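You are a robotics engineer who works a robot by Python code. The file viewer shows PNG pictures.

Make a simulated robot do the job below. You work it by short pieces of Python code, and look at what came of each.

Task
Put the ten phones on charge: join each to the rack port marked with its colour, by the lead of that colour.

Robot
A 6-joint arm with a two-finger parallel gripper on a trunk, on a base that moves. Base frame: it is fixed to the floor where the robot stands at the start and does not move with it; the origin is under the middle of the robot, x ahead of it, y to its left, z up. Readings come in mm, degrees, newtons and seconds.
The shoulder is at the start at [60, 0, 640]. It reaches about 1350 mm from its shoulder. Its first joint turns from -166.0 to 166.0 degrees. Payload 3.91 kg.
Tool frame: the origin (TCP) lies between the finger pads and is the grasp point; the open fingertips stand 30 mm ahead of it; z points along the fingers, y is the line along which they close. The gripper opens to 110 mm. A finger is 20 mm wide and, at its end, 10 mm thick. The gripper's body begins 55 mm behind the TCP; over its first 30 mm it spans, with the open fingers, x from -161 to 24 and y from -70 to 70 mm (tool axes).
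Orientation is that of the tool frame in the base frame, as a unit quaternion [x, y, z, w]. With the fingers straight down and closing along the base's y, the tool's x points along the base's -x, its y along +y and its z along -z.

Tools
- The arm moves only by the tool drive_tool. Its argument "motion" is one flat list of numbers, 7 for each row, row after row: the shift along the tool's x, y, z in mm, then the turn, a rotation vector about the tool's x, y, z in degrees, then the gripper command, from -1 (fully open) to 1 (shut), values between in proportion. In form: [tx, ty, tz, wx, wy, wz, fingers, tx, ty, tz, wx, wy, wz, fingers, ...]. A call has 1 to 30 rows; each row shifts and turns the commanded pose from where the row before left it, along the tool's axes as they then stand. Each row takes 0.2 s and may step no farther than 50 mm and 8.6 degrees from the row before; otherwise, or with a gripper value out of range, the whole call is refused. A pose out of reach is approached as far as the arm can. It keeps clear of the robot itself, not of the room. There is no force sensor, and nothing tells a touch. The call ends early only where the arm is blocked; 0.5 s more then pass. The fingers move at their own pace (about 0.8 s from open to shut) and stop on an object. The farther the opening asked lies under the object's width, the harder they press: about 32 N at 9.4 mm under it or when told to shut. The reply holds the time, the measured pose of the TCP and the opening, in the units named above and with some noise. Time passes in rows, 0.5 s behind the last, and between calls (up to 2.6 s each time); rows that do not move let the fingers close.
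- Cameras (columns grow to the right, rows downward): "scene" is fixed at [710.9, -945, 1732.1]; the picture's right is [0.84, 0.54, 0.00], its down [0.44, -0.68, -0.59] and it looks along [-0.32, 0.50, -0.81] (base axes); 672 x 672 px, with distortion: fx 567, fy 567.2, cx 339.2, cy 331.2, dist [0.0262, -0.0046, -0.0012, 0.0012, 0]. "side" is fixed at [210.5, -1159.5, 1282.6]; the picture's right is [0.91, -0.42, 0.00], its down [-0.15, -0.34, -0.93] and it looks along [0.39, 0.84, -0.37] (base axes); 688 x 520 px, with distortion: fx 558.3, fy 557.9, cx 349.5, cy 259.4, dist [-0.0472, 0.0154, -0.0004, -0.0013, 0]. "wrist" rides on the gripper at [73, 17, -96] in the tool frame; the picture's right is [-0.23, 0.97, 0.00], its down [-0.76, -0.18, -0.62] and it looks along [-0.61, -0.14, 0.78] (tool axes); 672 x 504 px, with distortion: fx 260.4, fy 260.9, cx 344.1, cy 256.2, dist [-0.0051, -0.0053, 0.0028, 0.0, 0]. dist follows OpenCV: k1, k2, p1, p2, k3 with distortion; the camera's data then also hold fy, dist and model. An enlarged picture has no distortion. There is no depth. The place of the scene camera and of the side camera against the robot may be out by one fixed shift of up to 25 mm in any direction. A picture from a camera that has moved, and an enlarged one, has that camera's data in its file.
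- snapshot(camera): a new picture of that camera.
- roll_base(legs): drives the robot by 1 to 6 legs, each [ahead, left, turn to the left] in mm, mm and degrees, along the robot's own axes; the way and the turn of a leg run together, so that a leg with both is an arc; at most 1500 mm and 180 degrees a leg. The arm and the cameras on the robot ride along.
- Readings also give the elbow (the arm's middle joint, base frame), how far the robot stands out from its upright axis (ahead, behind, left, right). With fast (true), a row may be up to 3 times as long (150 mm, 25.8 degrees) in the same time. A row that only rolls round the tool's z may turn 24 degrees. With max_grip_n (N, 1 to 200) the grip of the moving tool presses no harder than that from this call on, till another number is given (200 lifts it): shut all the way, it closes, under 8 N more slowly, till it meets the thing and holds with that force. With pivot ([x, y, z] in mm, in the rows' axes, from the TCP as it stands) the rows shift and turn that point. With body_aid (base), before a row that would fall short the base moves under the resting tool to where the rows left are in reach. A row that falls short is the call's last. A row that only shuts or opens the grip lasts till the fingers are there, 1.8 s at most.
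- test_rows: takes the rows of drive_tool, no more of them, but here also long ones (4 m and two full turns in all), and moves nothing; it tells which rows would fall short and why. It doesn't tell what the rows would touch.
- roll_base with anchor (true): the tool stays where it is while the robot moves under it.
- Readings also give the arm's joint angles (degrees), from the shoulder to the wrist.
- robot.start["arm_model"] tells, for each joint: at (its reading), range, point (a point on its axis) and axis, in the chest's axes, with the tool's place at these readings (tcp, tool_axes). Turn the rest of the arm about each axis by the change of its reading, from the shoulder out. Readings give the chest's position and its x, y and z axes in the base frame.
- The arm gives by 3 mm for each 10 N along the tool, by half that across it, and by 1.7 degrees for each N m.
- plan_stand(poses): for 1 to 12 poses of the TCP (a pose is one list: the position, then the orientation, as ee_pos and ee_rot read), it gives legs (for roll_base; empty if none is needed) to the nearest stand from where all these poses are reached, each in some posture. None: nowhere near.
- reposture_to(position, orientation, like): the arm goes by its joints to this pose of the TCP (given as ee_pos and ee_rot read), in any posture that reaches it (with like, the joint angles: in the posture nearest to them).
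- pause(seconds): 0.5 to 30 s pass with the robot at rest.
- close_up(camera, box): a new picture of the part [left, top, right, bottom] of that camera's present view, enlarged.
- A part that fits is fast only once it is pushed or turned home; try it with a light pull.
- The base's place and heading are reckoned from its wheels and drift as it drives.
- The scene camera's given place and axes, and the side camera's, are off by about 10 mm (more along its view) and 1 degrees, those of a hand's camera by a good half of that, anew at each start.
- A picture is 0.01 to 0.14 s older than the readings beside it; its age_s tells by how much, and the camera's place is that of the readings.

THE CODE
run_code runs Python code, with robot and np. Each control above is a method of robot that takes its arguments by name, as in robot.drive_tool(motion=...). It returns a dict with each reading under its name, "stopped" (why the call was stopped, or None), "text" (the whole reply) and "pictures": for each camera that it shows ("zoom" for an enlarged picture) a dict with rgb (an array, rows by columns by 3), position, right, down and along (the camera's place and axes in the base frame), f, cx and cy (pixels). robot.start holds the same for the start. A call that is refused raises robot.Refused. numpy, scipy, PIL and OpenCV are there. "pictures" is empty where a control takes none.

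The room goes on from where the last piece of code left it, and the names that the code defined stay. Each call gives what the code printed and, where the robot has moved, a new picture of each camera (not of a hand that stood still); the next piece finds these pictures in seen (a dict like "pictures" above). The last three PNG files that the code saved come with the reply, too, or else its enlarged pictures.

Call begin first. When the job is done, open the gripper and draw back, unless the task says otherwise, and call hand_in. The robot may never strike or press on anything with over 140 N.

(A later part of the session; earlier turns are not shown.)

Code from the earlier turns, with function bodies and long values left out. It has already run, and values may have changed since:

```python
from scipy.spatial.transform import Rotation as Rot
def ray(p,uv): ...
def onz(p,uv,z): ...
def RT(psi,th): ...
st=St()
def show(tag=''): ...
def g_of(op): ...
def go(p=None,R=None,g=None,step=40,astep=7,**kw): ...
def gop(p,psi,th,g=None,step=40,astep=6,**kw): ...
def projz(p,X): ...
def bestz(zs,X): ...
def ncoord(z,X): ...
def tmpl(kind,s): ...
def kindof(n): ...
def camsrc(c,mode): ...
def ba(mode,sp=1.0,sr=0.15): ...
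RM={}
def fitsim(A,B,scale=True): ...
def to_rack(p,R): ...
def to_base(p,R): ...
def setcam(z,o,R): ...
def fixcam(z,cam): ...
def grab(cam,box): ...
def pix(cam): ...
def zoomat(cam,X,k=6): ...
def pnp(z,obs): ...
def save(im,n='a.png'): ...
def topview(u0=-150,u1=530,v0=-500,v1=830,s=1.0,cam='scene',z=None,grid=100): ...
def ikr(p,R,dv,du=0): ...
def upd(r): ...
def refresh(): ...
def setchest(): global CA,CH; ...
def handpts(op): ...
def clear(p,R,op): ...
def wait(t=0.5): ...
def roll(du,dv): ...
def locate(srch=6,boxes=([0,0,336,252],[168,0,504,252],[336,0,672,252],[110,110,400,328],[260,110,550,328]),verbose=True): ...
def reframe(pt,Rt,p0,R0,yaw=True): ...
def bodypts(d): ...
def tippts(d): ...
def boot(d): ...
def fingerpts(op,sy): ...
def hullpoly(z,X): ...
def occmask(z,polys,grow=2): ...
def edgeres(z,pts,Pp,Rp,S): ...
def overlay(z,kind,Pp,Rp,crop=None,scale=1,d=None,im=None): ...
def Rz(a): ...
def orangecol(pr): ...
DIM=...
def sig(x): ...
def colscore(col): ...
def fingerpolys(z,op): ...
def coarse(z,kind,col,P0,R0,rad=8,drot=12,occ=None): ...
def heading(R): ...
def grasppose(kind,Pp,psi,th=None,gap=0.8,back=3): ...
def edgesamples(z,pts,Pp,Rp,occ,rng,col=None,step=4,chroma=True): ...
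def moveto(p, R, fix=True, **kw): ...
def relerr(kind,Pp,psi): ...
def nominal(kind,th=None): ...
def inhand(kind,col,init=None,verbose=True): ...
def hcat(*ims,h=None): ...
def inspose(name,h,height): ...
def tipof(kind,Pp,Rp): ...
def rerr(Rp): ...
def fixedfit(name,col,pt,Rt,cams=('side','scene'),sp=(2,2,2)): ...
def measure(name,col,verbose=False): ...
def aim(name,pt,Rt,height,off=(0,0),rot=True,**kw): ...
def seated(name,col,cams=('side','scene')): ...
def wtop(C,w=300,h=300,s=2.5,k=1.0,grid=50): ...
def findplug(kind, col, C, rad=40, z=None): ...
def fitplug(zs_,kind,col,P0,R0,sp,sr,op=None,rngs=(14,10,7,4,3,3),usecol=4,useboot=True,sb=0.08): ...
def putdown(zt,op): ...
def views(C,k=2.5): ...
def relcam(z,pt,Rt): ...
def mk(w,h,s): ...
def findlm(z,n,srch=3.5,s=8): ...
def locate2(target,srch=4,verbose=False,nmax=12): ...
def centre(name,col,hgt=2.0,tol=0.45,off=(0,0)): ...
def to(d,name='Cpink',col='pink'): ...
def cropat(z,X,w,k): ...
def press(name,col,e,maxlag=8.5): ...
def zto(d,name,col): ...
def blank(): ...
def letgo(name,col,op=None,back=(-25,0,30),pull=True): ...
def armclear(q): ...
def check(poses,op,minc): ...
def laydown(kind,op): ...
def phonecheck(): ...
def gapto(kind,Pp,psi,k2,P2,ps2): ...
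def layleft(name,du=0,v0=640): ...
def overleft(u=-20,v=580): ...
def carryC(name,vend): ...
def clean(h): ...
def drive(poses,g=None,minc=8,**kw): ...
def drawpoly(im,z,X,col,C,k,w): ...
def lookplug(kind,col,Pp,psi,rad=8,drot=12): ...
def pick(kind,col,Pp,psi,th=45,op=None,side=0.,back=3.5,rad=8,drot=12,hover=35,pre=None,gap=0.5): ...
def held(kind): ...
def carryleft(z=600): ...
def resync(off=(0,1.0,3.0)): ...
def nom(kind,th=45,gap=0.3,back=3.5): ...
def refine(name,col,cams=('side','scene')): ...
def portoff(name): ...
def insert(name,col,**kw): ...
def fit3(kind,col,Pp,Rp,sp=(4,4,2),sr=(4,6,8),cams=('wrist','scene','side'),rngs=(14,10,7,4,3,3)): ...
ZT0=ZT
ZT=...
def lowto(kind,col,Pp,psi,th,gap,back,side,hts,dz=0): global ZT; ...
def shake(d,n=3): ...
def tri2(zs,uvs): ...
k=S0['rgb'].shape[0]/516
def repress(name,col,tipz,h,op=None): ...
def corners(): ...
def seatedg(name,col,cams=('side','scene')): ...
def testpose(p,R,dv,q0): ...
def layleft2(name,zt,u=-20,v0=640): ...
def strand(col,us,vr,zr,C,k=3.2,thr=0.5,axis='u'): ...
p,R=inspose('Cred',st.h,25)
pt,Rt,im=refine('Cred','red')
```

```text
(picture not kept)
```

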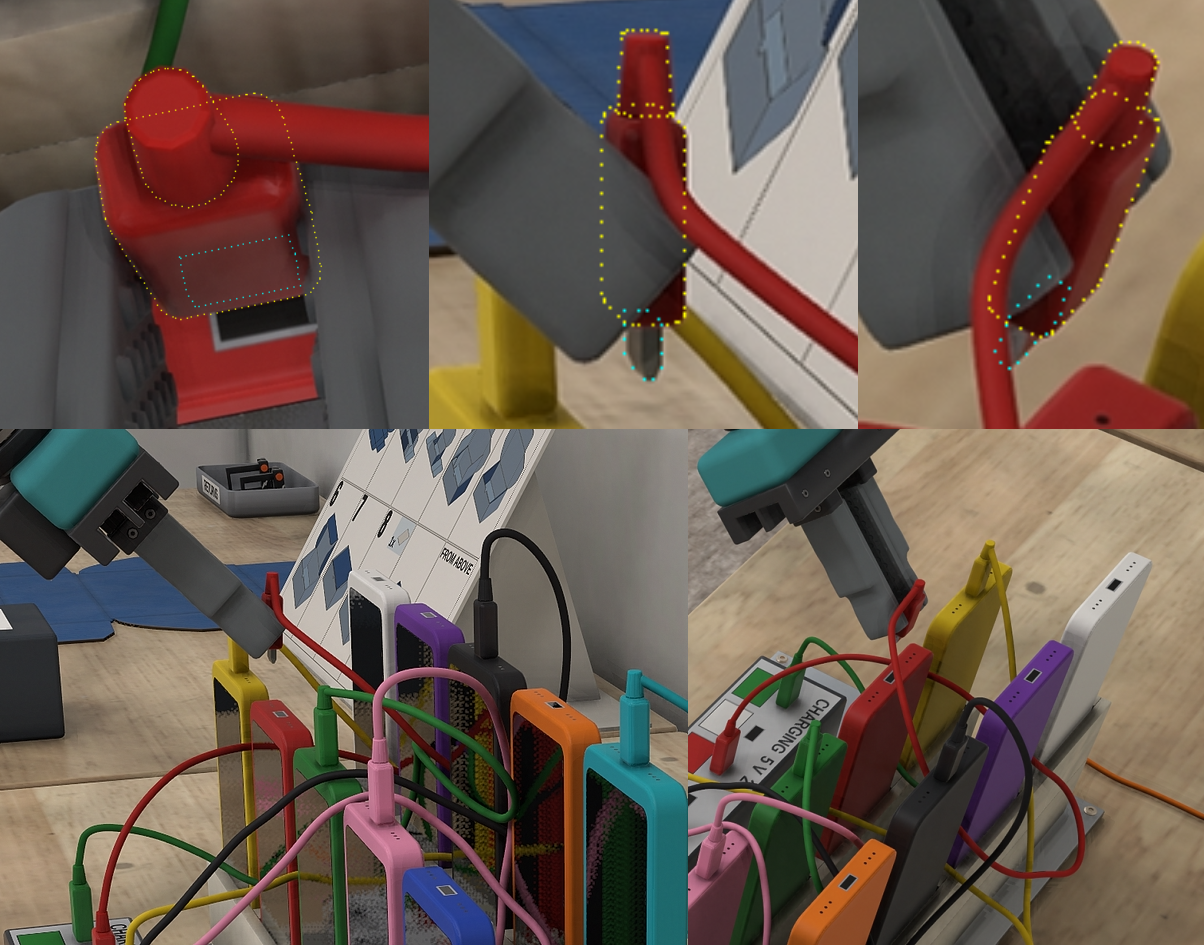

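```python
blank()
im=insert('Cred','red')
save(im,'b.png');show()
```

```text
port offset [[-0.05, -0.11], [-0.05, -0.11]]
  wrist: tip [-3.   -0.28 24.35] rot [ 0.11  3.09 -0.22]
  wrist: tip [0.22 1.05 7.61] rot [-0.27 -0.53  0.13]
  wrist: tip [ 0.16 -0.93  3.65] rot [-0.15 -0.22  0.2 ]
  wrist: tip [-0.24  0.24  2.1 ] rot [-0.13 -0.25  0.23]
cmd -5.0  wrist: tip [-0.28 -0.32 -1.31] rot [-0.09 -0.61  0.25]
cmd -9.5  wrist: tip [-0.07 -0.38 -5.79] rot [-0.03 -0.76  0.36]
cmd -11.5  wrist: tip [-0.29 -0.31 -5.98] rot [-0.12 -0.95  0.35]
cmd -4.3  wrist: tip [ 0.17 -0.69 -5.25] rot [-0.14 -0.16  0.24]
   plug rose 0.7, phone about 0.6
   plug rose 0.7, phone about 0.7
seated? Cred tip [-0.03  0.13 -6.5 ] rot [0.74 0.1  0.3 ] 150 0.38
 p [ 23.3  261.59 186.31] ang [-179.78  -47.85    0.25] op 19.1 q [ -45.7  -10.6    0.   107.   -43.5   57.9 -113.1] err [-1.64 -1.   -1.47] stopped None
at 1228 s; pictures: scene, wrist, side, a.png, b.png
```

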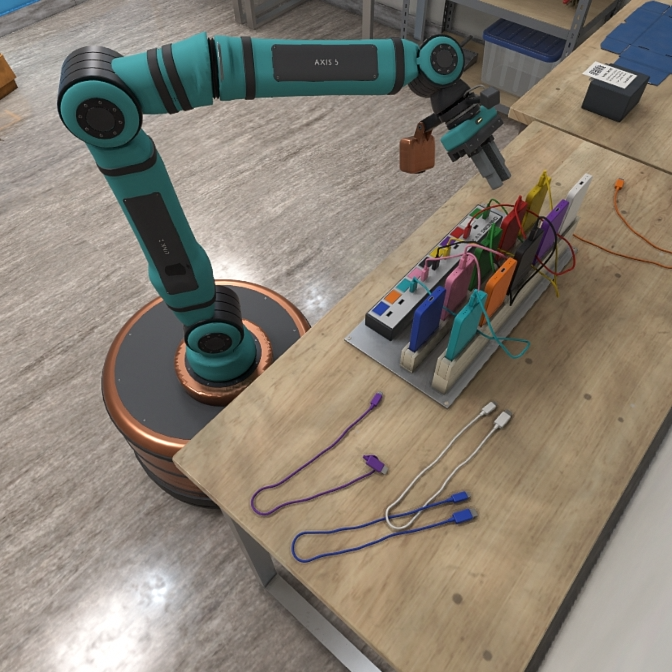

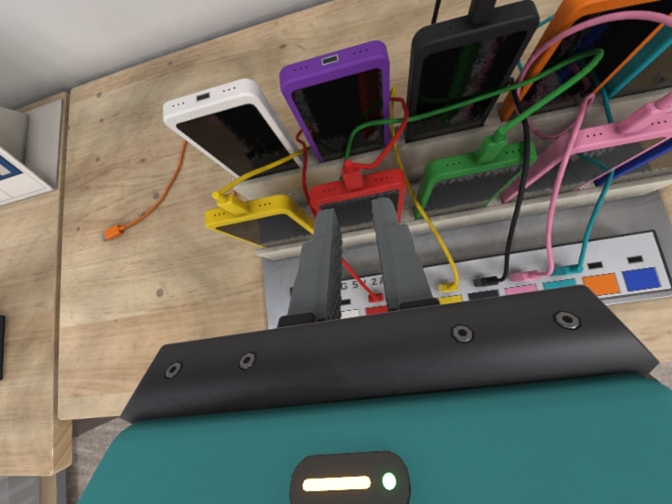

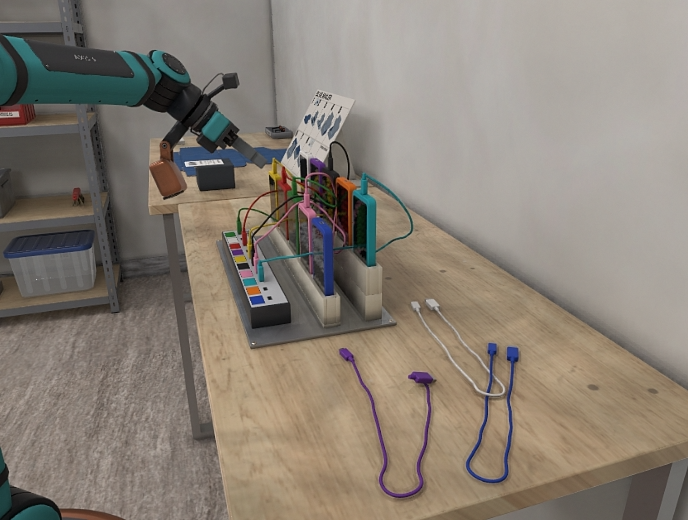

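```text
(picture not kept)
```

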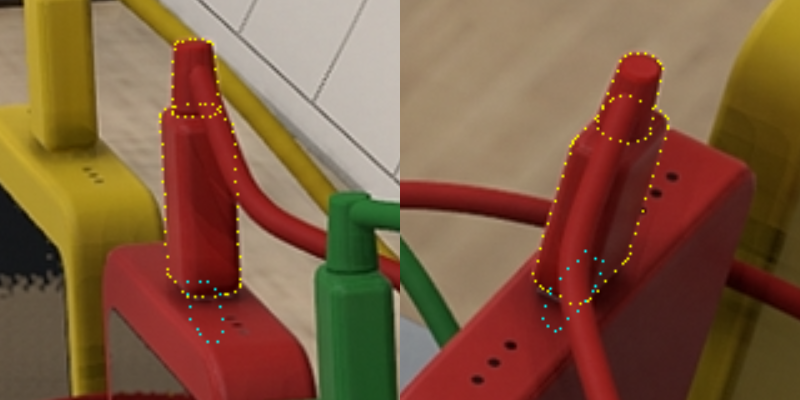

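```python
blank()
gop([-50,240,260],180,-40,step=20)
gop([-50,0,280],150,-10,step=30,astep=7)
gop([30,-200,220],50,10,step=30,astep=7)
gop([125,-250,70],10,25,step=25,astep=7);wait();resync()
ims=[seated('C'+c,c) for c in('red','pink','black','green','yellow','teal')]
save(np.vstack([np.hstack(ims[0:2]),np.hstack(ims[2:4]),np.hstack(ims[4:6])]),'c.png')
Pp=np.array([163,-250,ZT+8.])
save(hcat(zoomat('wrist',Pp,4)['rgb'],cropat(zoomat('scene',Pp,6),Pp,260,2),cropat(zoomat('side',Pp,6),Pp,260,2)),'b.png');show()
```

```text
seated? Cred tip [-0.02  0.08 -6.85] rot [ 0.31 -0.25  1.18] 72 0.43
seated? Cpink tip [-0.03 -0.01 -7.12] rot [ 0.15  0.1  -0.39] 82 0.21
seated? Cblack tip [ 0.1  -0.14 -6.28] rot [-0.71 -0.33  0.52] 80 0.21
seated? Cgreen tip [-0.57  0.5  -7.64] rot [ 0.81  0.81 -0.96] 95 0.43
seated? Cyellow tip [-0.69 -0.24 -6.29] rot [-0.01  1.19  1.04] 98 0.72
seated? Cteal tip [ 0.1   0.03 -6.33] rot [ 0.85 -0.5  -0.32] 80 0.48
 p [ 123.49 -250.63   66.77] ang [10.27 24.63  0.06] op 19.1 q [ 23.4  -9.6   0.  113.5  13.7  54.6 -33.2] err [ 0. -1. -3.] stopped None
at 1241 s; pictures: scene, wrist, side, a.png, c.png, b.png
```

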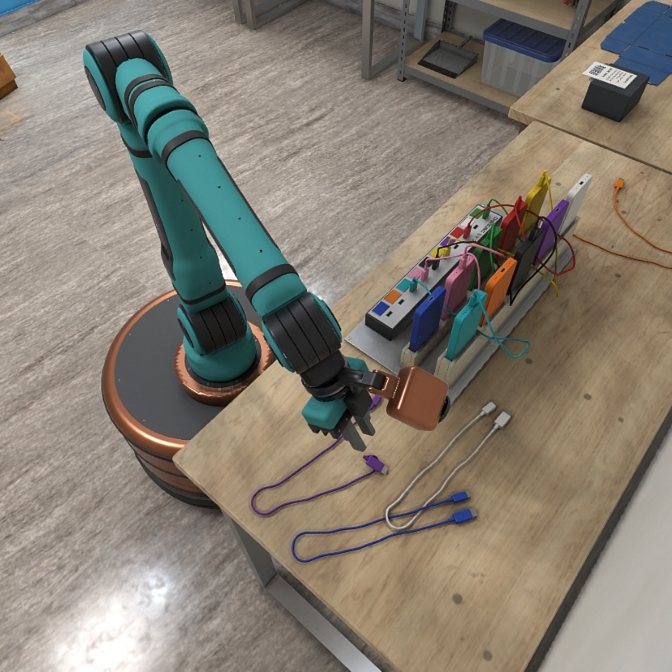

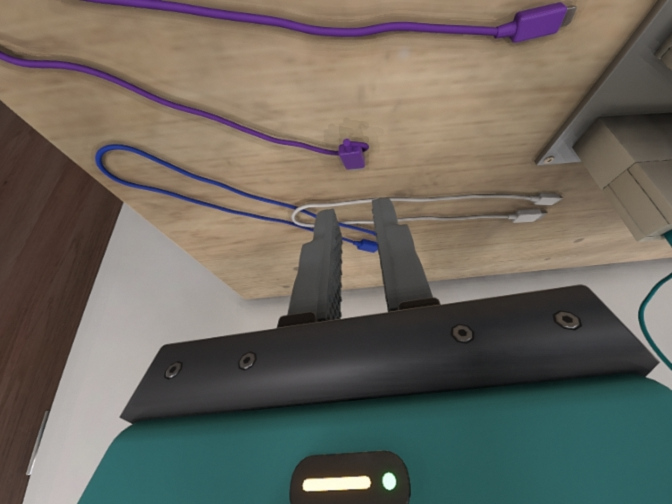

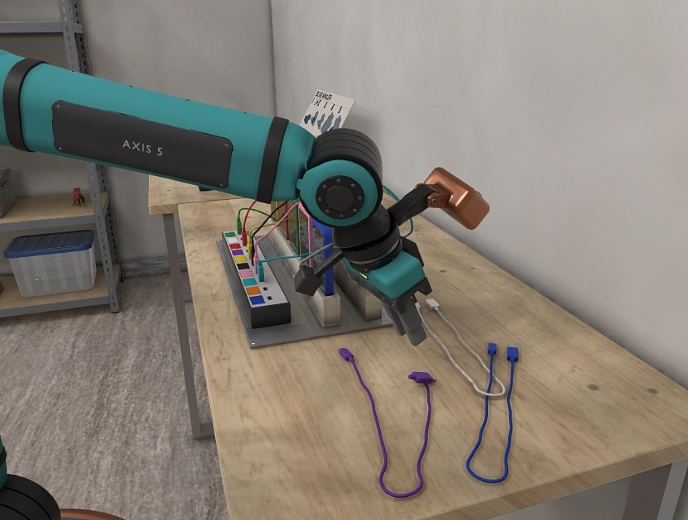

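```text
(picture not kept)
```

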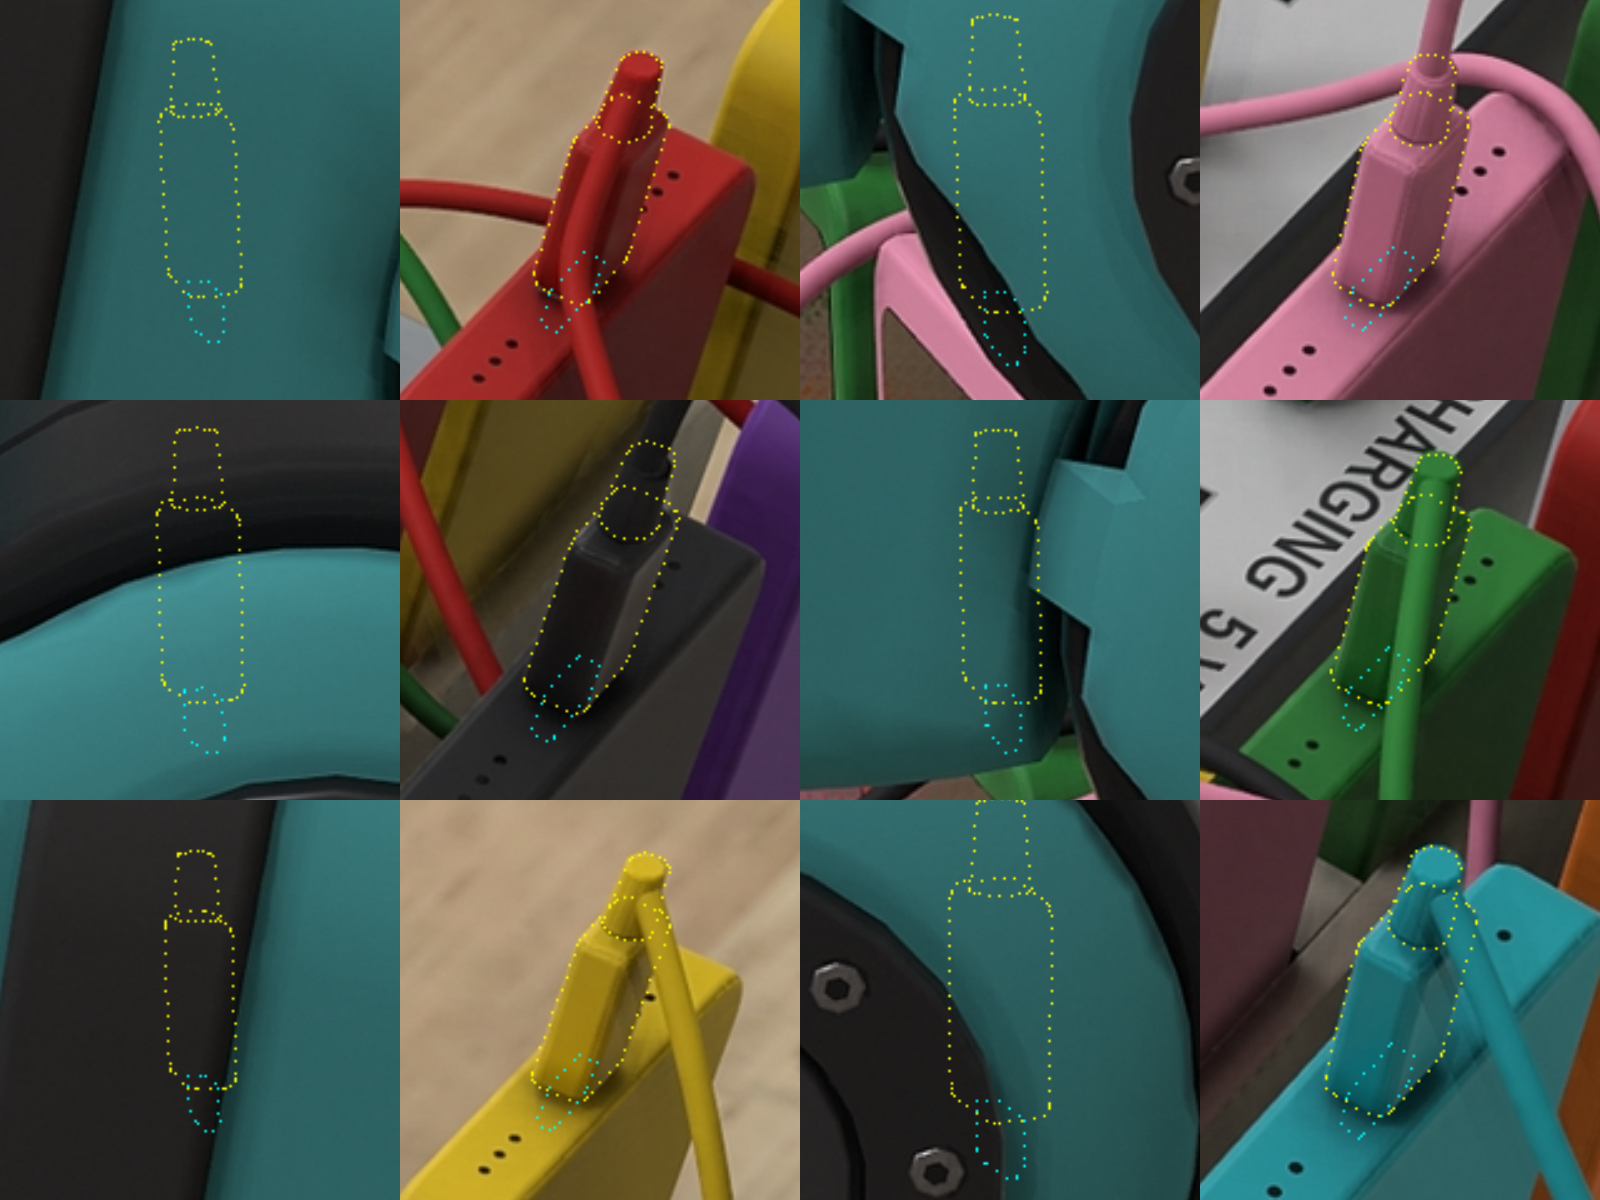

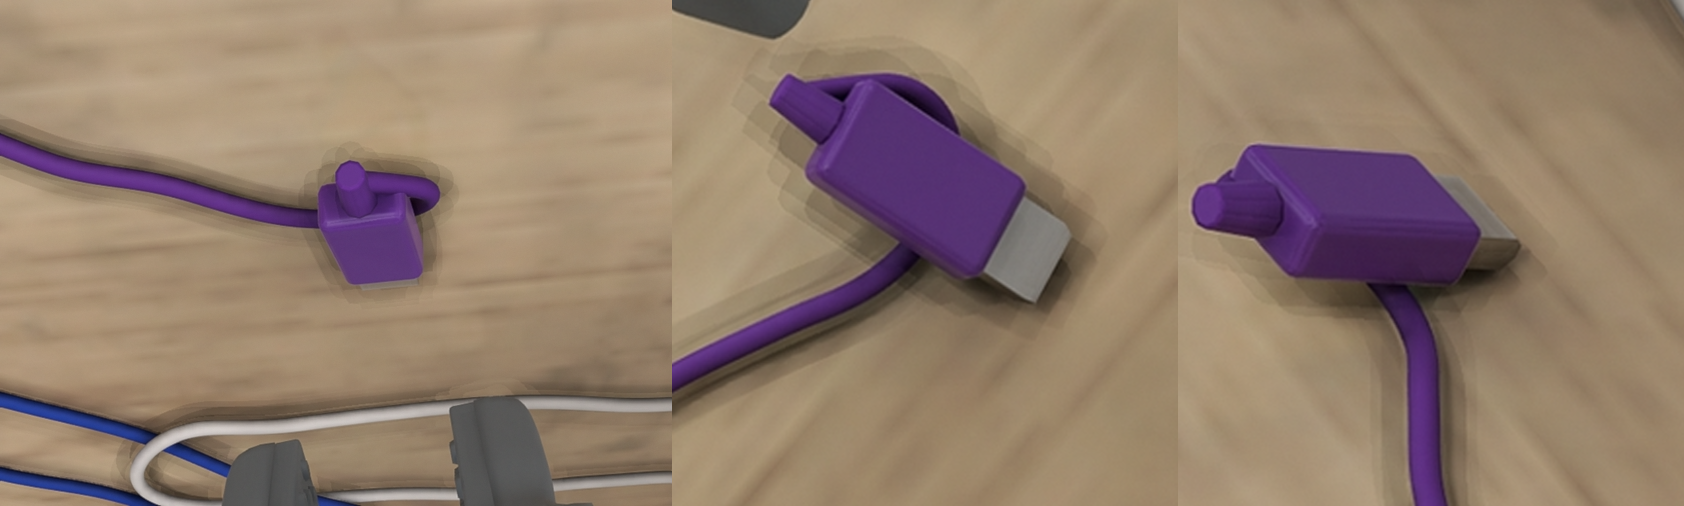

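```python
blank()
ZT=ZT0+5
try: Pp,ps,im0=lookplug('A','purple',[165,-249],15,rad=8,drot=16)
finally: ZT=ZT0
Ry=lambda a:Rot.from_rotvec([0,np.radians(a),0]).as_matrix()
def fitind(kind,col,P0,R0):
    # orientation from each camera pair, position from the wrist
    out=[]
    Pe=P0.copy();Re=R0
    S0=zoomat('scene',P0,6);D0=zoomat('side',P0,6)
    Pe,Re,info=fitplug([S0,D0],kind,col,P0,R0,np.array([6,6,5.]),np.array([8,8,8.]),None,rngs=(24,20,14,10,7,4,3,3))
    print('ext',Pe,Pe[2]-ZT,heading(Re),np.degrees(Rot.from_matrix(Rz(heading(Re)).T@Re).as_rotvec()),info['ns'],info['med'])
    z=zoomat('wrist',P0,4.5)
    Pw,Rw,info=fitplug([z],kind,col,np.r_[P0[:2],Pe[2]],Re,np.array([5,5,1.]),np.array([2,1,2.]),st.op)
    print('wrist',Pw,Pw[2]-ZT,heading(Rw),np.degrees(Rot.from_matrix(Rz(heading(Rw)).T@Rw).as_rotvec()),info['ns'],info['med'])
    return Pw,Rw,hcat(overlay(z,kind,Pw,Rw,crop=330),overlay(S0,kind,Pe,Re,crop=200,scale=1.65),overlay(D0,kind,Pe,Re,crop=200,scale=1.65))
Pw,Rw,im=fitind('A','purple',np.array([164,-249,ZT+9.]),Rz(15)@Ry(14))
save(hcat(im0,im),'b.png')
```

```text
look A purple [ 160.34 -242.64  -32.71] psi 13.9 score 0.39 81 1.35 bias -0.25
ext [ 161.42 -250.92  -28.1 ] 14.0956565897885 17.778195536654454 [-5.62  8.53  0.42] [10, 50] 1.3
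wrist [ 161.41 -250.6   -27.47] 14.728698028943867 22.620774184521636 [-4.74  9.1   0.38] [11] 0.59
at 1241 s; pictures: a.png, b.png
```

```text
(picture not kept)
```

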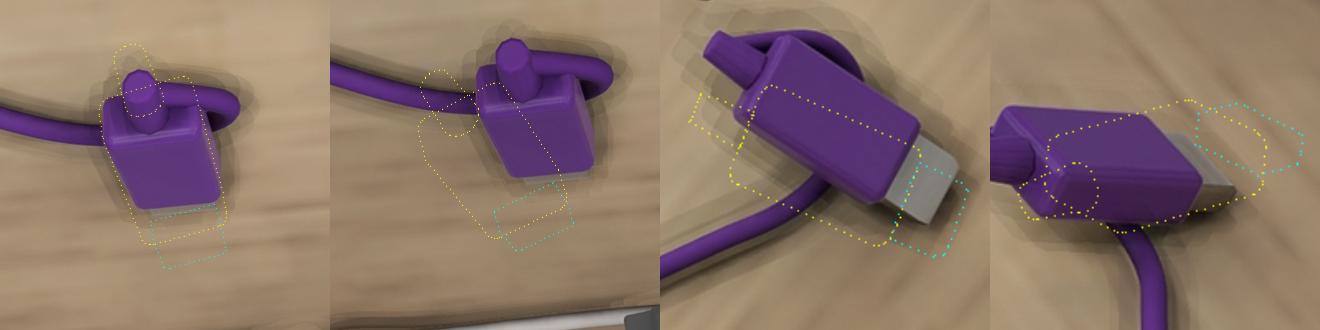

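```python
blank()
C0=np.array([163,-250,ZT+8.]);S0=zoomat('scene',C0,6);D0=zoomat('side',C0,6)
f_=lambda z,xy:projz(z,C0)+(np.array(xy)-253)/1.946
Bq=tri2([S0,D0],[f_(S0,(110,91)),f_(D0,(30,207))]);Tq=tri2([S0,D0],[f_(S0,(380,268)),f_(D0,(315,215))])
d=Tq-Bq;print(Bq,Tq,np.linalg.norm(d));hd=np.degrees(np.arctan2(d[1],d[0]));pit=np.degrees(np.arcsin(-d[2]/np.linalg.norm(d)));print(hd,pit)
R0=Rz(hd)@Ry(pit);P0=(Bq+Tq)/2-R0[:,0]*0.3
Pe,Re,info=fitplug([S0,D0],'A','purple',P0,R0,np.array([3,3,3.]),np.array([8,8,8.]),None,rngs=(14,10,7,4,3,3))
print('ext',Pe,Pe[2]-ZT,heading(Re),np.degrees(Rot.from_matrix(Rz(heading(Re)).T@Re).as_rotvec()),info['ns'],info['med'])
z=zoomat('wrist',Pe,4.5)
P1=np.array([*Pe[:2],ZT+9.3]);o,dd=ray(z,projz(z,Pp+[0,0,0]));P1=onz(z,projz(z,np.array([160.3,-242.2,-32.7])),ZT+9.3)
Pw,Rw,info=fitplug([z],'A','purple',P1,Re,np.array([5,5,1.]),np.array([2,1,2.]),st.op,rngs=(18,14,10,7,4,3,3))
print('wrist',Pw,Pw[2]-ZT,heading(Rw),np.degrees(Rot.from_matrix(Rz(heading(Rw)).T@Rw).as_rotvec()),info['ns'],info['med'])
low=(np.vstack([bodypts(DIM['A']),tippts(DIM['A'])])@Rw.T+Pw)[:,2].min();print('lowest',low-ZT)
save(hcat(overlay(z,'A',Pw,Rw,crop=330),overlay(S0,'A',Pe,Re,crop=200,scale=1.65),overlay(D0,'A',Pe,Re,crop=200,scale=1.65)),'b.png')
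```

```text
[ 135.46 -247.73  -23.51] [ 176.88 -238.64  -39.11] 45.183687565351
12.369456157873676 20.19928307545998
ext [ 155.77 -243.18  -31.68] 10.515891304740212 12.303411356756722 [ 7.18 21.8  -1.38] [130, 122] 0.34
wrist [ 156.22 -242.77  -31.51] 10.693203178786412 12.569888733955818 [ 8.29 22.03 -1.62] [135] 0.27
lowest -0.2579829099676516
at 1241 s; pictures: a.png, b.png
```

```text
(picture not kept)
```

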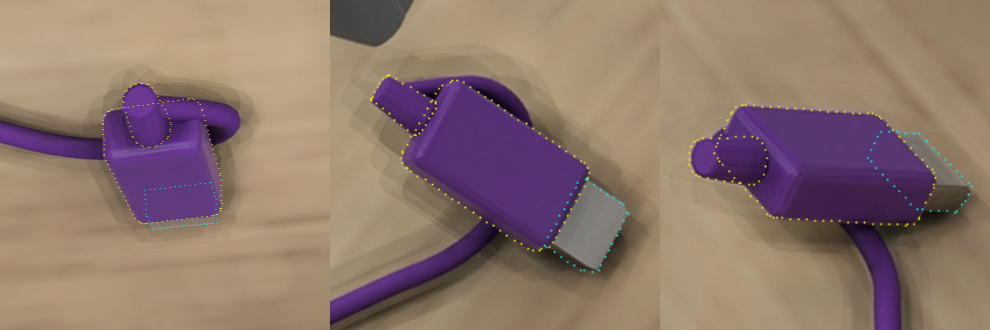

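```python
blank()
def pick3(kind,col,Pw,Rw,th=45,op=22,back=5,gap=0.8):
    p0,R0=grasppose(kind,np.zeros(3),0,th,gap,back);ims=[];z0=Pw[2]
    go(Pw+Rw@p0+[0,0,30],Rw@R0,g=g_of(op),step=15,astep=5);wait()
    for hgt in(12,0,None):
        z=zoomat('wrist',Pw,4.5)
        Pw,Rw,info=fitplug([z],kind,col,Pw,Rw,np.array([4,4,.7]),np.array([1,1,2.]),st.op,rngs=(24,18,14,10,7,4,3,3));ims.append(overlay(z,kind,Pw,Rw,crop=330))
        print(Pw,Pw[2]-ZT,info['n'],info['med'],'to go',Rw.T@(Pw+Rw@p0-st.p))
        if info['med']>0.7 or info['n']<50: save(np.hstack(ims),'b.png');raise RuntimeError('poor fit')
        if hgt is not None: moveto(Pw+Rw@p0+[0,0,hgt],Rw@R0,step=8 if hgt else 5,minc=-4);wait()
    go(g=1.0,minc=-4);wait(0.5);go(st.cp+[0,0,14],step=4,minc=-4);wait();print(' opening',st.op)
    h,im=inhand(kind,col,(-R0.T@p0,R0.T),False);ims.append(im);st.th=th;st.h=st.h0=clean(h)
    print('  in hand',R0@(h[0]+R0.T@p0),np.degrees(Rot.from_matrix(R0@h[1]).as_rotvec()));corners()
    return np.hstack(ims)
im=pick3('A','purple',Pw,Rw)
save(im,'b.png');show()
```

```text
[ 154.18 -243.82  -31.33] 10.870718573274544 103 0.24 to go [  8.5   -2.99 -23.62]
[ 155.68 -242.85  -30.76] 11.44461092540844 101 0.27 to go [  6.41  -2.27 -12.56]
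[ 154.87 -242.59  -31.16] 11.041307951387921 102 0.26 to go [-2.51  1.97 -0.76]
 opening 14.6
  in hand [-0.19 -0.05 -1.03] [ 0.06 -1.64  0.03]
finger corners in plug frame [[9.4, -0.0, 11.0], [-5.1, -0.0, -2.7]]
 p [ 150.23 -247.67   11.83] ang [ 8.8  22.3   8.25] op 14.6 q [ 24.2  -4.4   0.  114.2  20.7  55.1 -35.1] err [ 1.87  0.26 -2.79] stopped None
at 1248 s; pictures: scene, wrist, side, a.png, b.png
```

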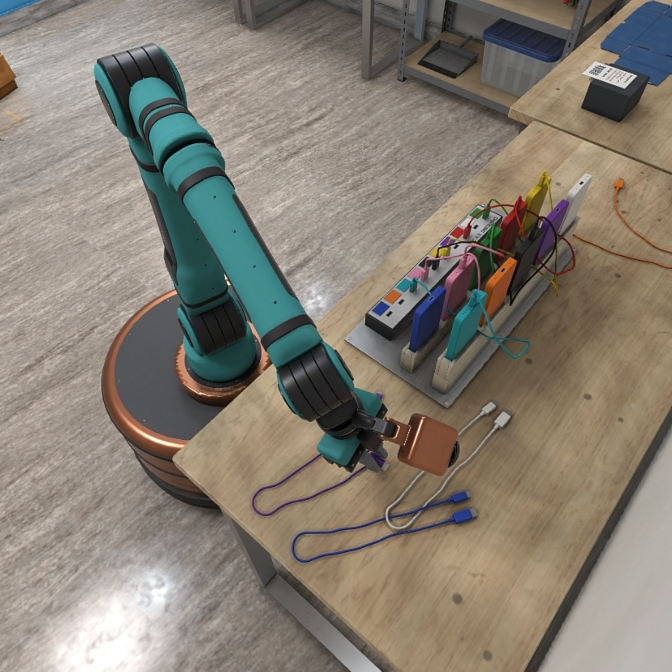

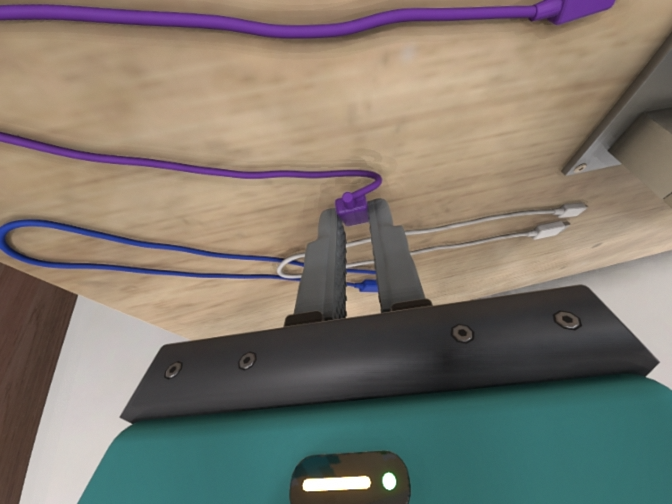

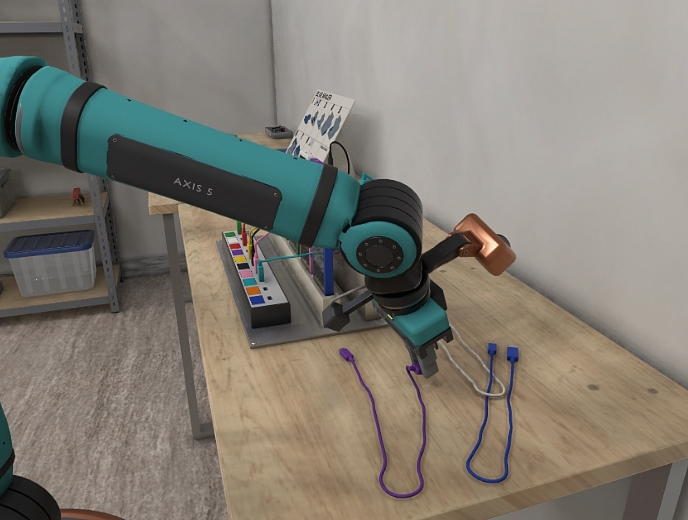

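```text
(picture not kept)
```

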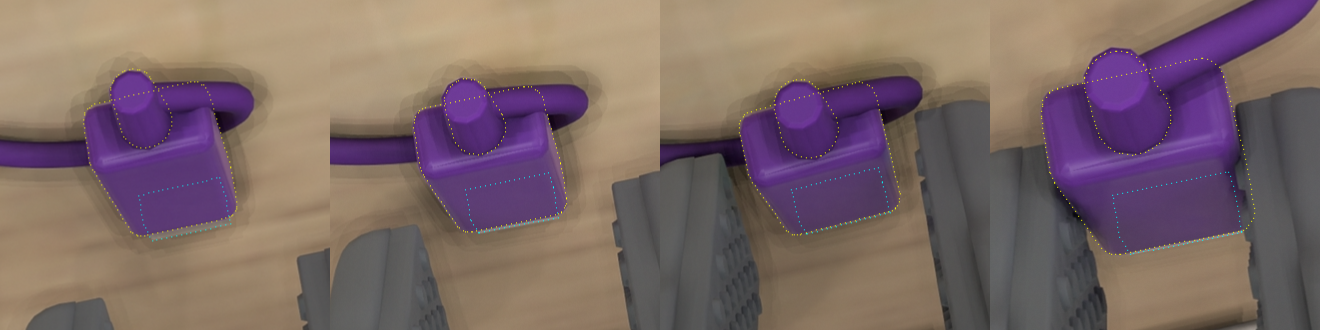

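```python
blank()
go(st.cp+[-5,-15,50],RT(10,30),step=12);st.psi=10
gop([110,-350,220],15,50,step=15)
gop([85,-300,420],20,65,step=15)
gop([70,-230,600],25,75,step=15);wait(1);held('A')
a=views(np.array([80,-220,20.]),3.5)
carryleft()
def hang():
    global S0,D0
    B=st.p+st.R@(st.h[0]+st.h[1]@np.array([-22,0,0]));print('boot',B)
    S0=zoomat('scene',np.array([B[0],B[1],0.]),6);D0=zoomat('side',np.array([B[0],B[1],0.]),6);return hcat(D0['rgb'],S0['rgb'])
save(np.vstack([hang(),a]),'b.png');show()
```

```text
boot [-28.65 637.41 536.06]
 p [-28.8  620.94 556.41] ang [89.68 90.18 -0.29] op 14.6 q [-47.2  12.3   0.   56.6  64.3  41.2 -57.7] err [ 1.2   0.94 -3.59] stopped None
at 1280 s; pictures: scene, wrist, side, a.png, b.png
```

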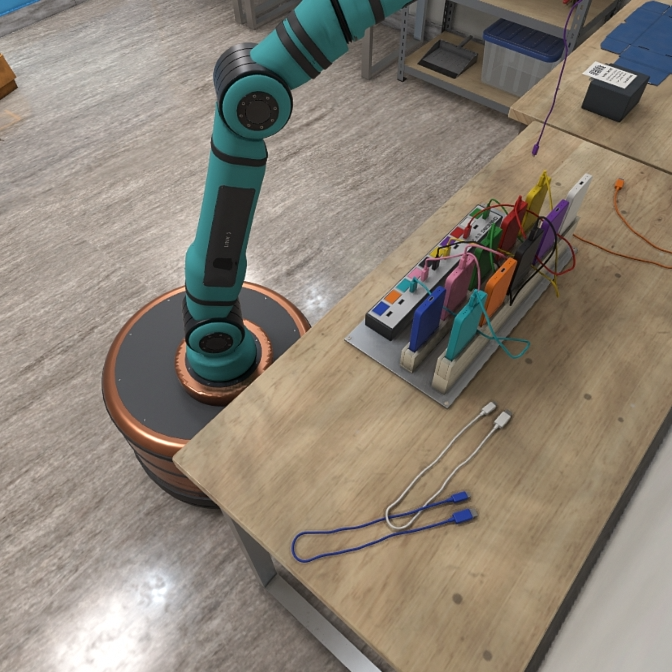

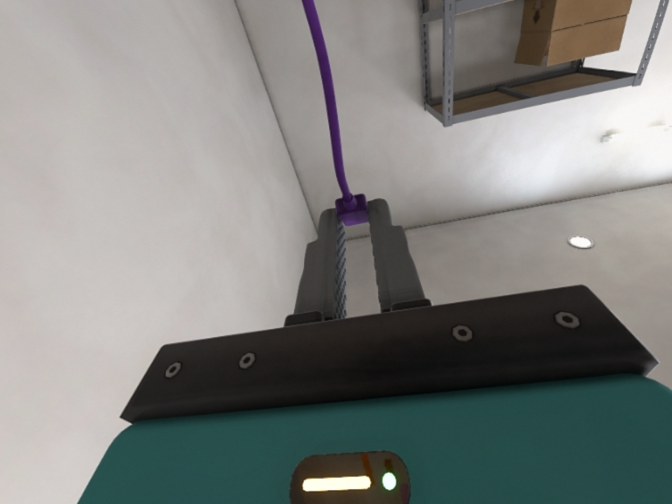

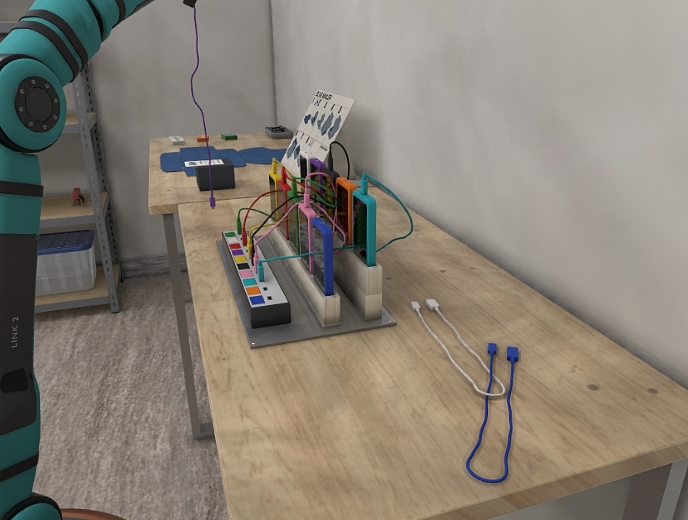

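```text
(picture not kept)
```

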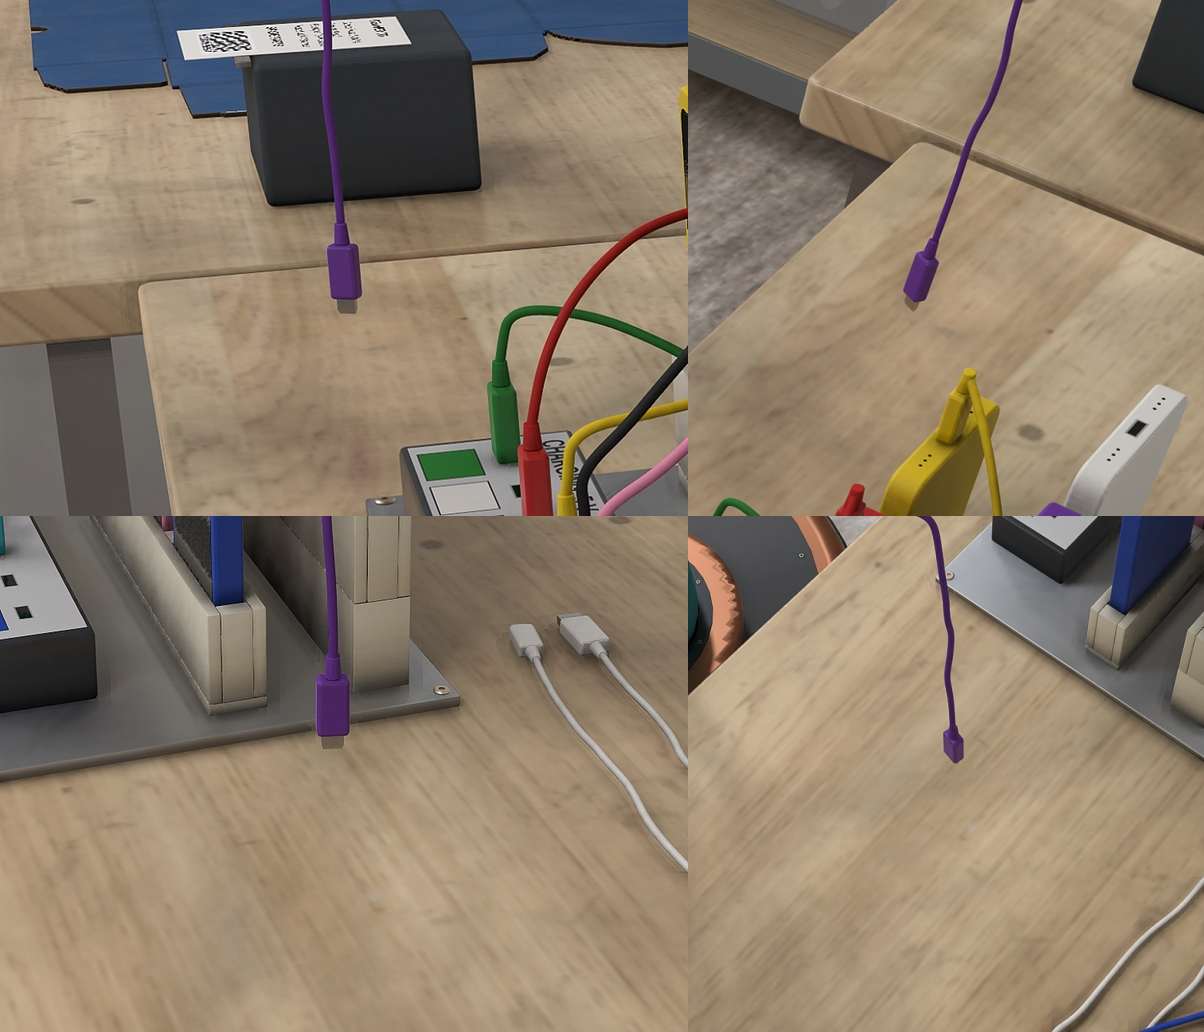

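```python
blank()
T=tri2([D0,S0],[(347,312),((911-688)*k,308*k)]);print(T,T[2]-ZT)
zt=560-(T[2]-ZT)
a=layleft2('Apurple',zt,u=-25,v0=630)
p,R=inspose('Apurple',st.h,32);go(p,R,step=12);wait();held('A')
pt,Rt,im=refine('Apurple','purple');corners()
save(np.vstack([im[:,:1204],views(RM['Apurple']+[0,30,30.],4.5),a]),'b.png');show()
```

```text
[-31.74 613.44 -17.4 ] 24.796109543922938
  refine x [-2.27  0.05 -0.89  0.09  1.49 -0.09 -0.08 -0.18 -0.  ] [92, 60, 63] 0.35
finger corners in plug frame [[11.4, -0.1, 12.2], [-2.8, -0.1, -1.9]]
 p [-23.94 227.6   70.11] ang [179.81 -46.6    0.05] op 14.6 q [ -47.5  -14.5    0.   122.2  -48.1   51.8 -102.2] err [ 2.   -0.44 -3.32] stopped None
at 1303 s; pictures: scene, wrist, side, a.png, b.png
```

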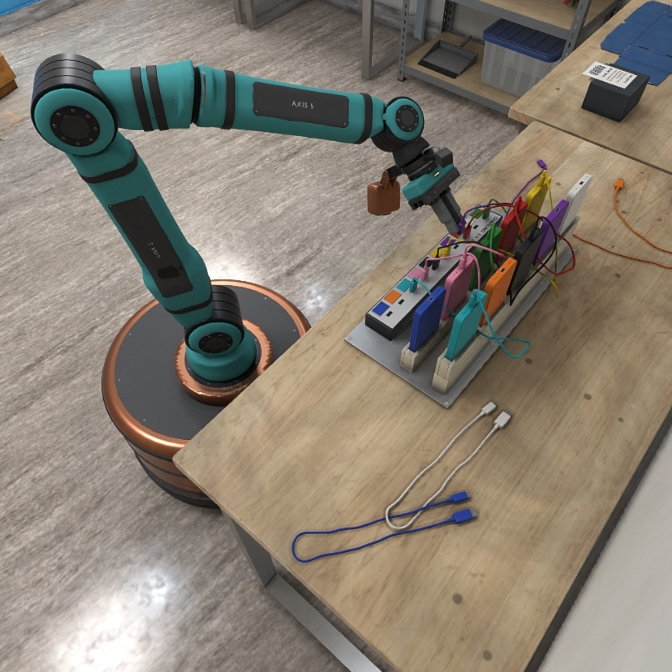

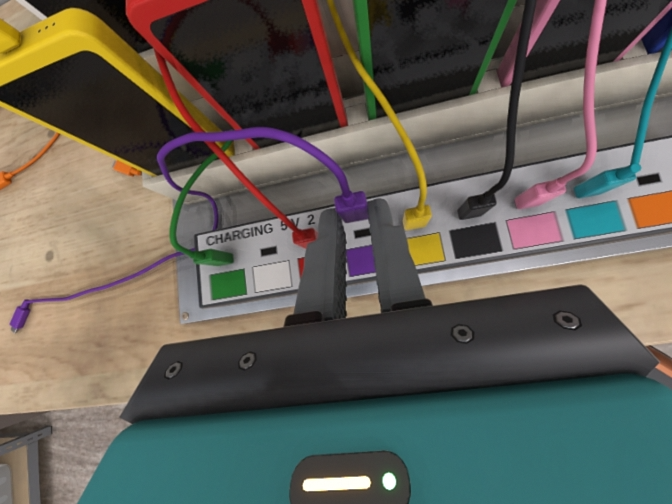

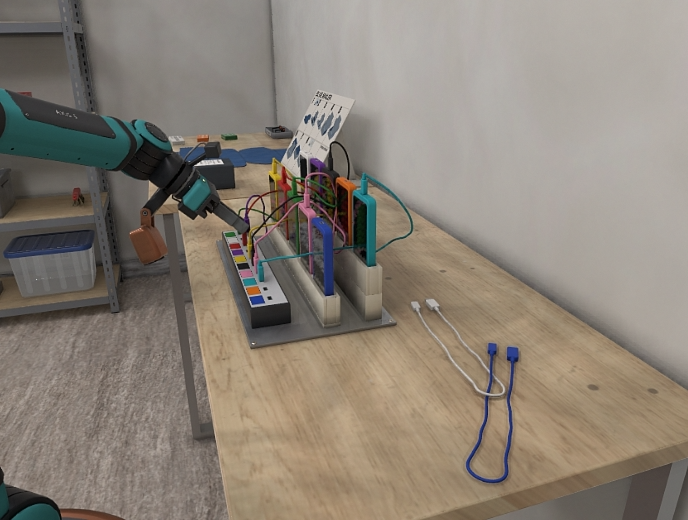

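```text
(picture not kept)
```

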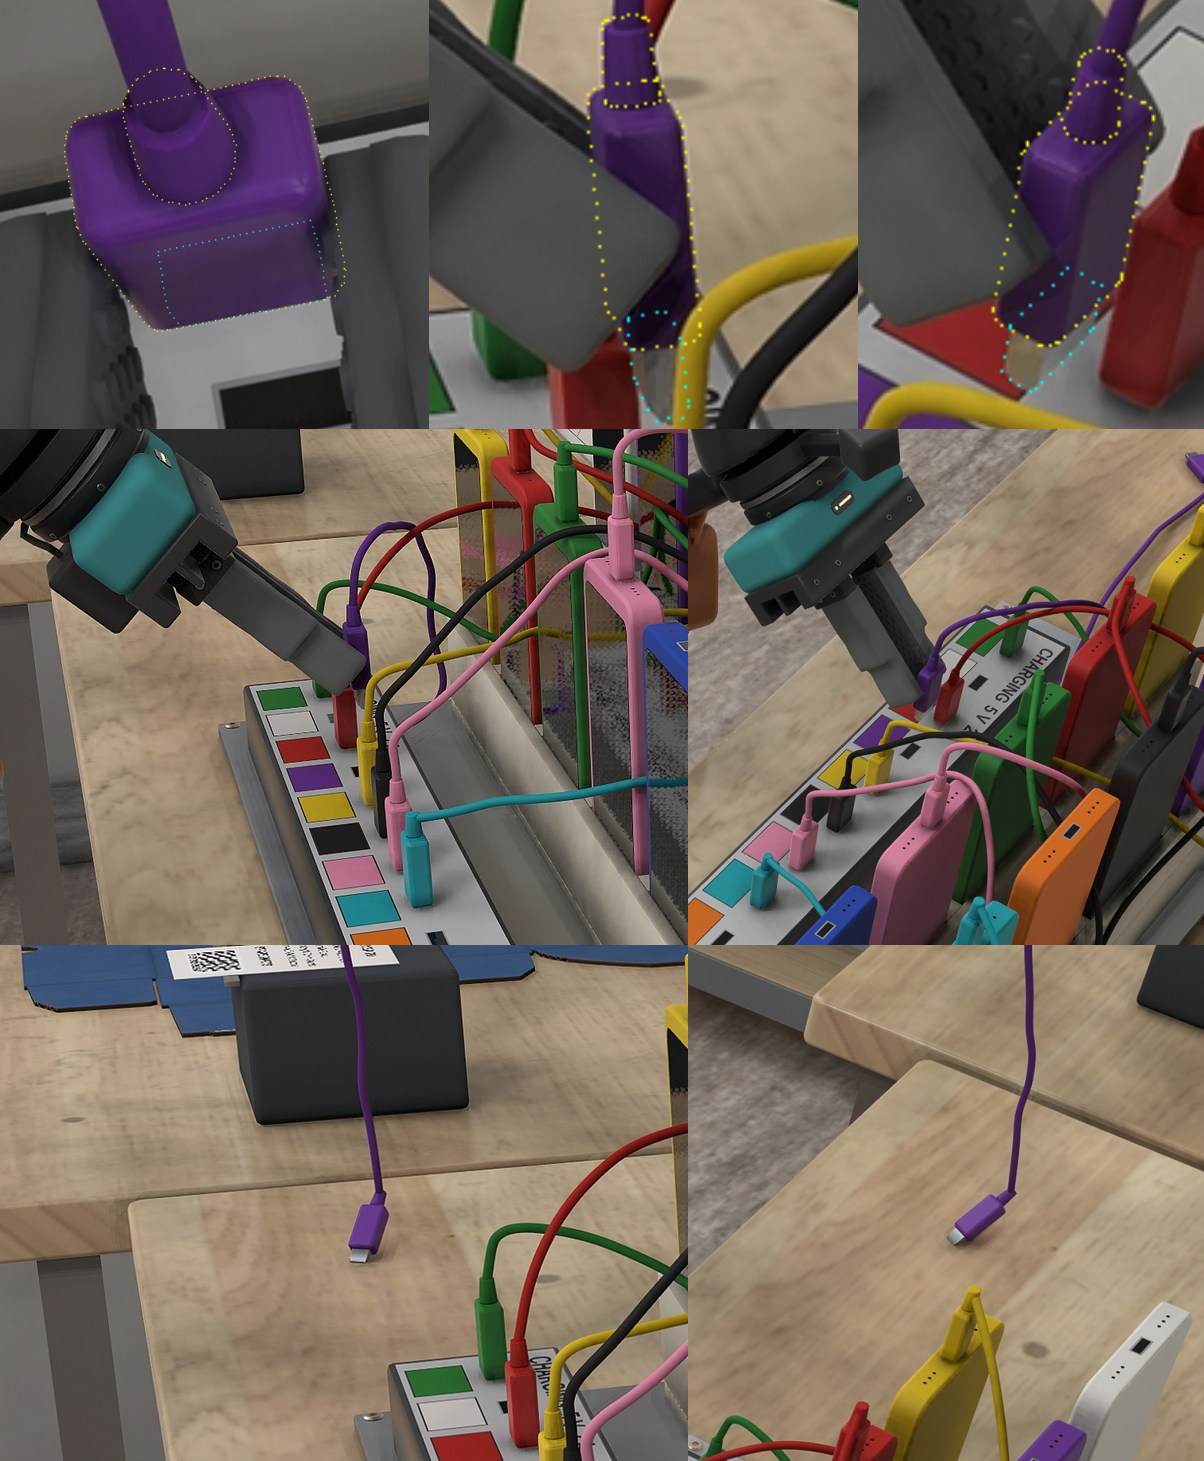

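```python
blank()
im=insert('Apurple','purple')
gop([-70,st.cp[1]+30,200],180,-35);gop([-20,590,130],90,0);wait()
Pp,ps=findplug('C','purple',[10,610],45)
Pp,ps,im0=lookplug('C','purple',Pp,ps)
save(im,'c.png')
save(hcat(im0,zoomat('wrist',Pp,5)['rgb'],cropat(zoomat('scene',Pp,6),Pp,200,2.5),cropat(zoomat('side',Pp,6),Pp,200,2.5)),'b.png');show()
```

```text
wrist: tip [ 3.12 -0.58 31.45] rot [ 0.24 -1.18 -0.21]
  wrist: tip [0.38 0.99 7.62] rot [ 0.1  -0.68 -0.24]
  wrist: tip [0.95 0.18 3.39] rot [-0.26 -0.2  -0.24]
  wrist: tip [ 0.25 -0.41  2.18] rot [-0.26 -0.29 -0.24]
cmd -5.0  wrist: tip [-0.03 -0.16 -3.17] rot [-0.13 -0.19  0.28]
cmd -12.0  marks ['Awhite', 'Sblack', 'Swhite', 'Sgreen'] e [1.45 0.28 0.27 0.73] dp [-0.37  0.6  -0.92] dr [0.03 0.03 0.13]
  wrist: tip [-0.07 -0.17 -8.75] rot [-0.06 -0.25  0.31]
cmd -14.0  wrist: tip [-0.01 -0.19 -8.92] rot [ 0.03 -0.64  0.34]
cmd -7.2  wrist: tip [-0.09 -0.18 -8.9 ] rot [-0.17  0.54  0.24]
seated? Apurple tip [ 0.18  0.08 -9.  ] rot [ 0.5  -0.43  0.77] 129 0.3
find C purple [ -9.  633.5 -38.2] 148 0.71
look C purple [ -9.02 633.16 -38.24] psi 146.6 score 0.65 126 0.15 bias -0.04
 p [-15.32 590.39 128.85] ang [89.73  0.06 -0.46] op 22.9 q [-53.8  22.6   0.   66.1  -0.4  90.8 -29.9] err [ 4.68  0.39 -1.15] stopped None
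at 1323 s; pictures: scene, wrist, side, a.png, c.png, b.png
```

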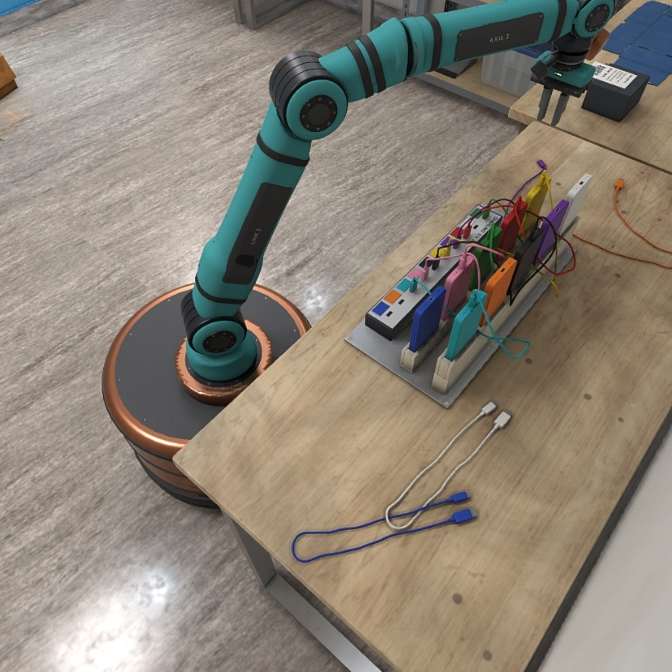

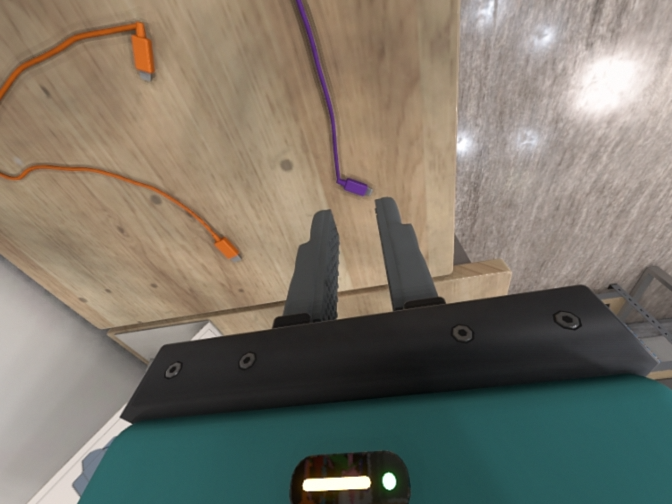

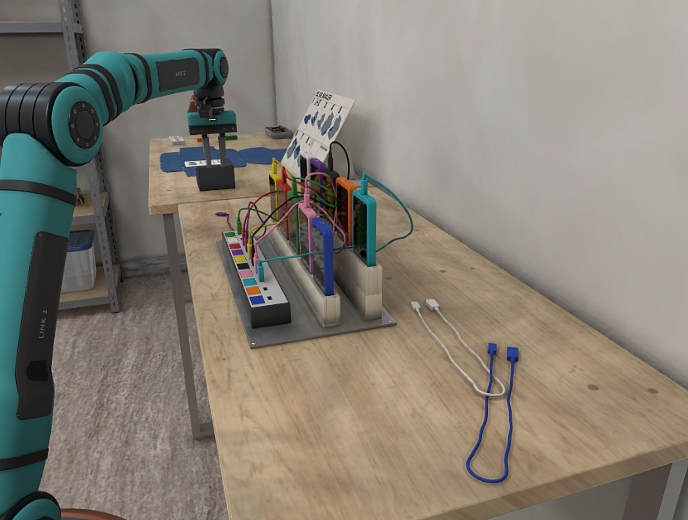

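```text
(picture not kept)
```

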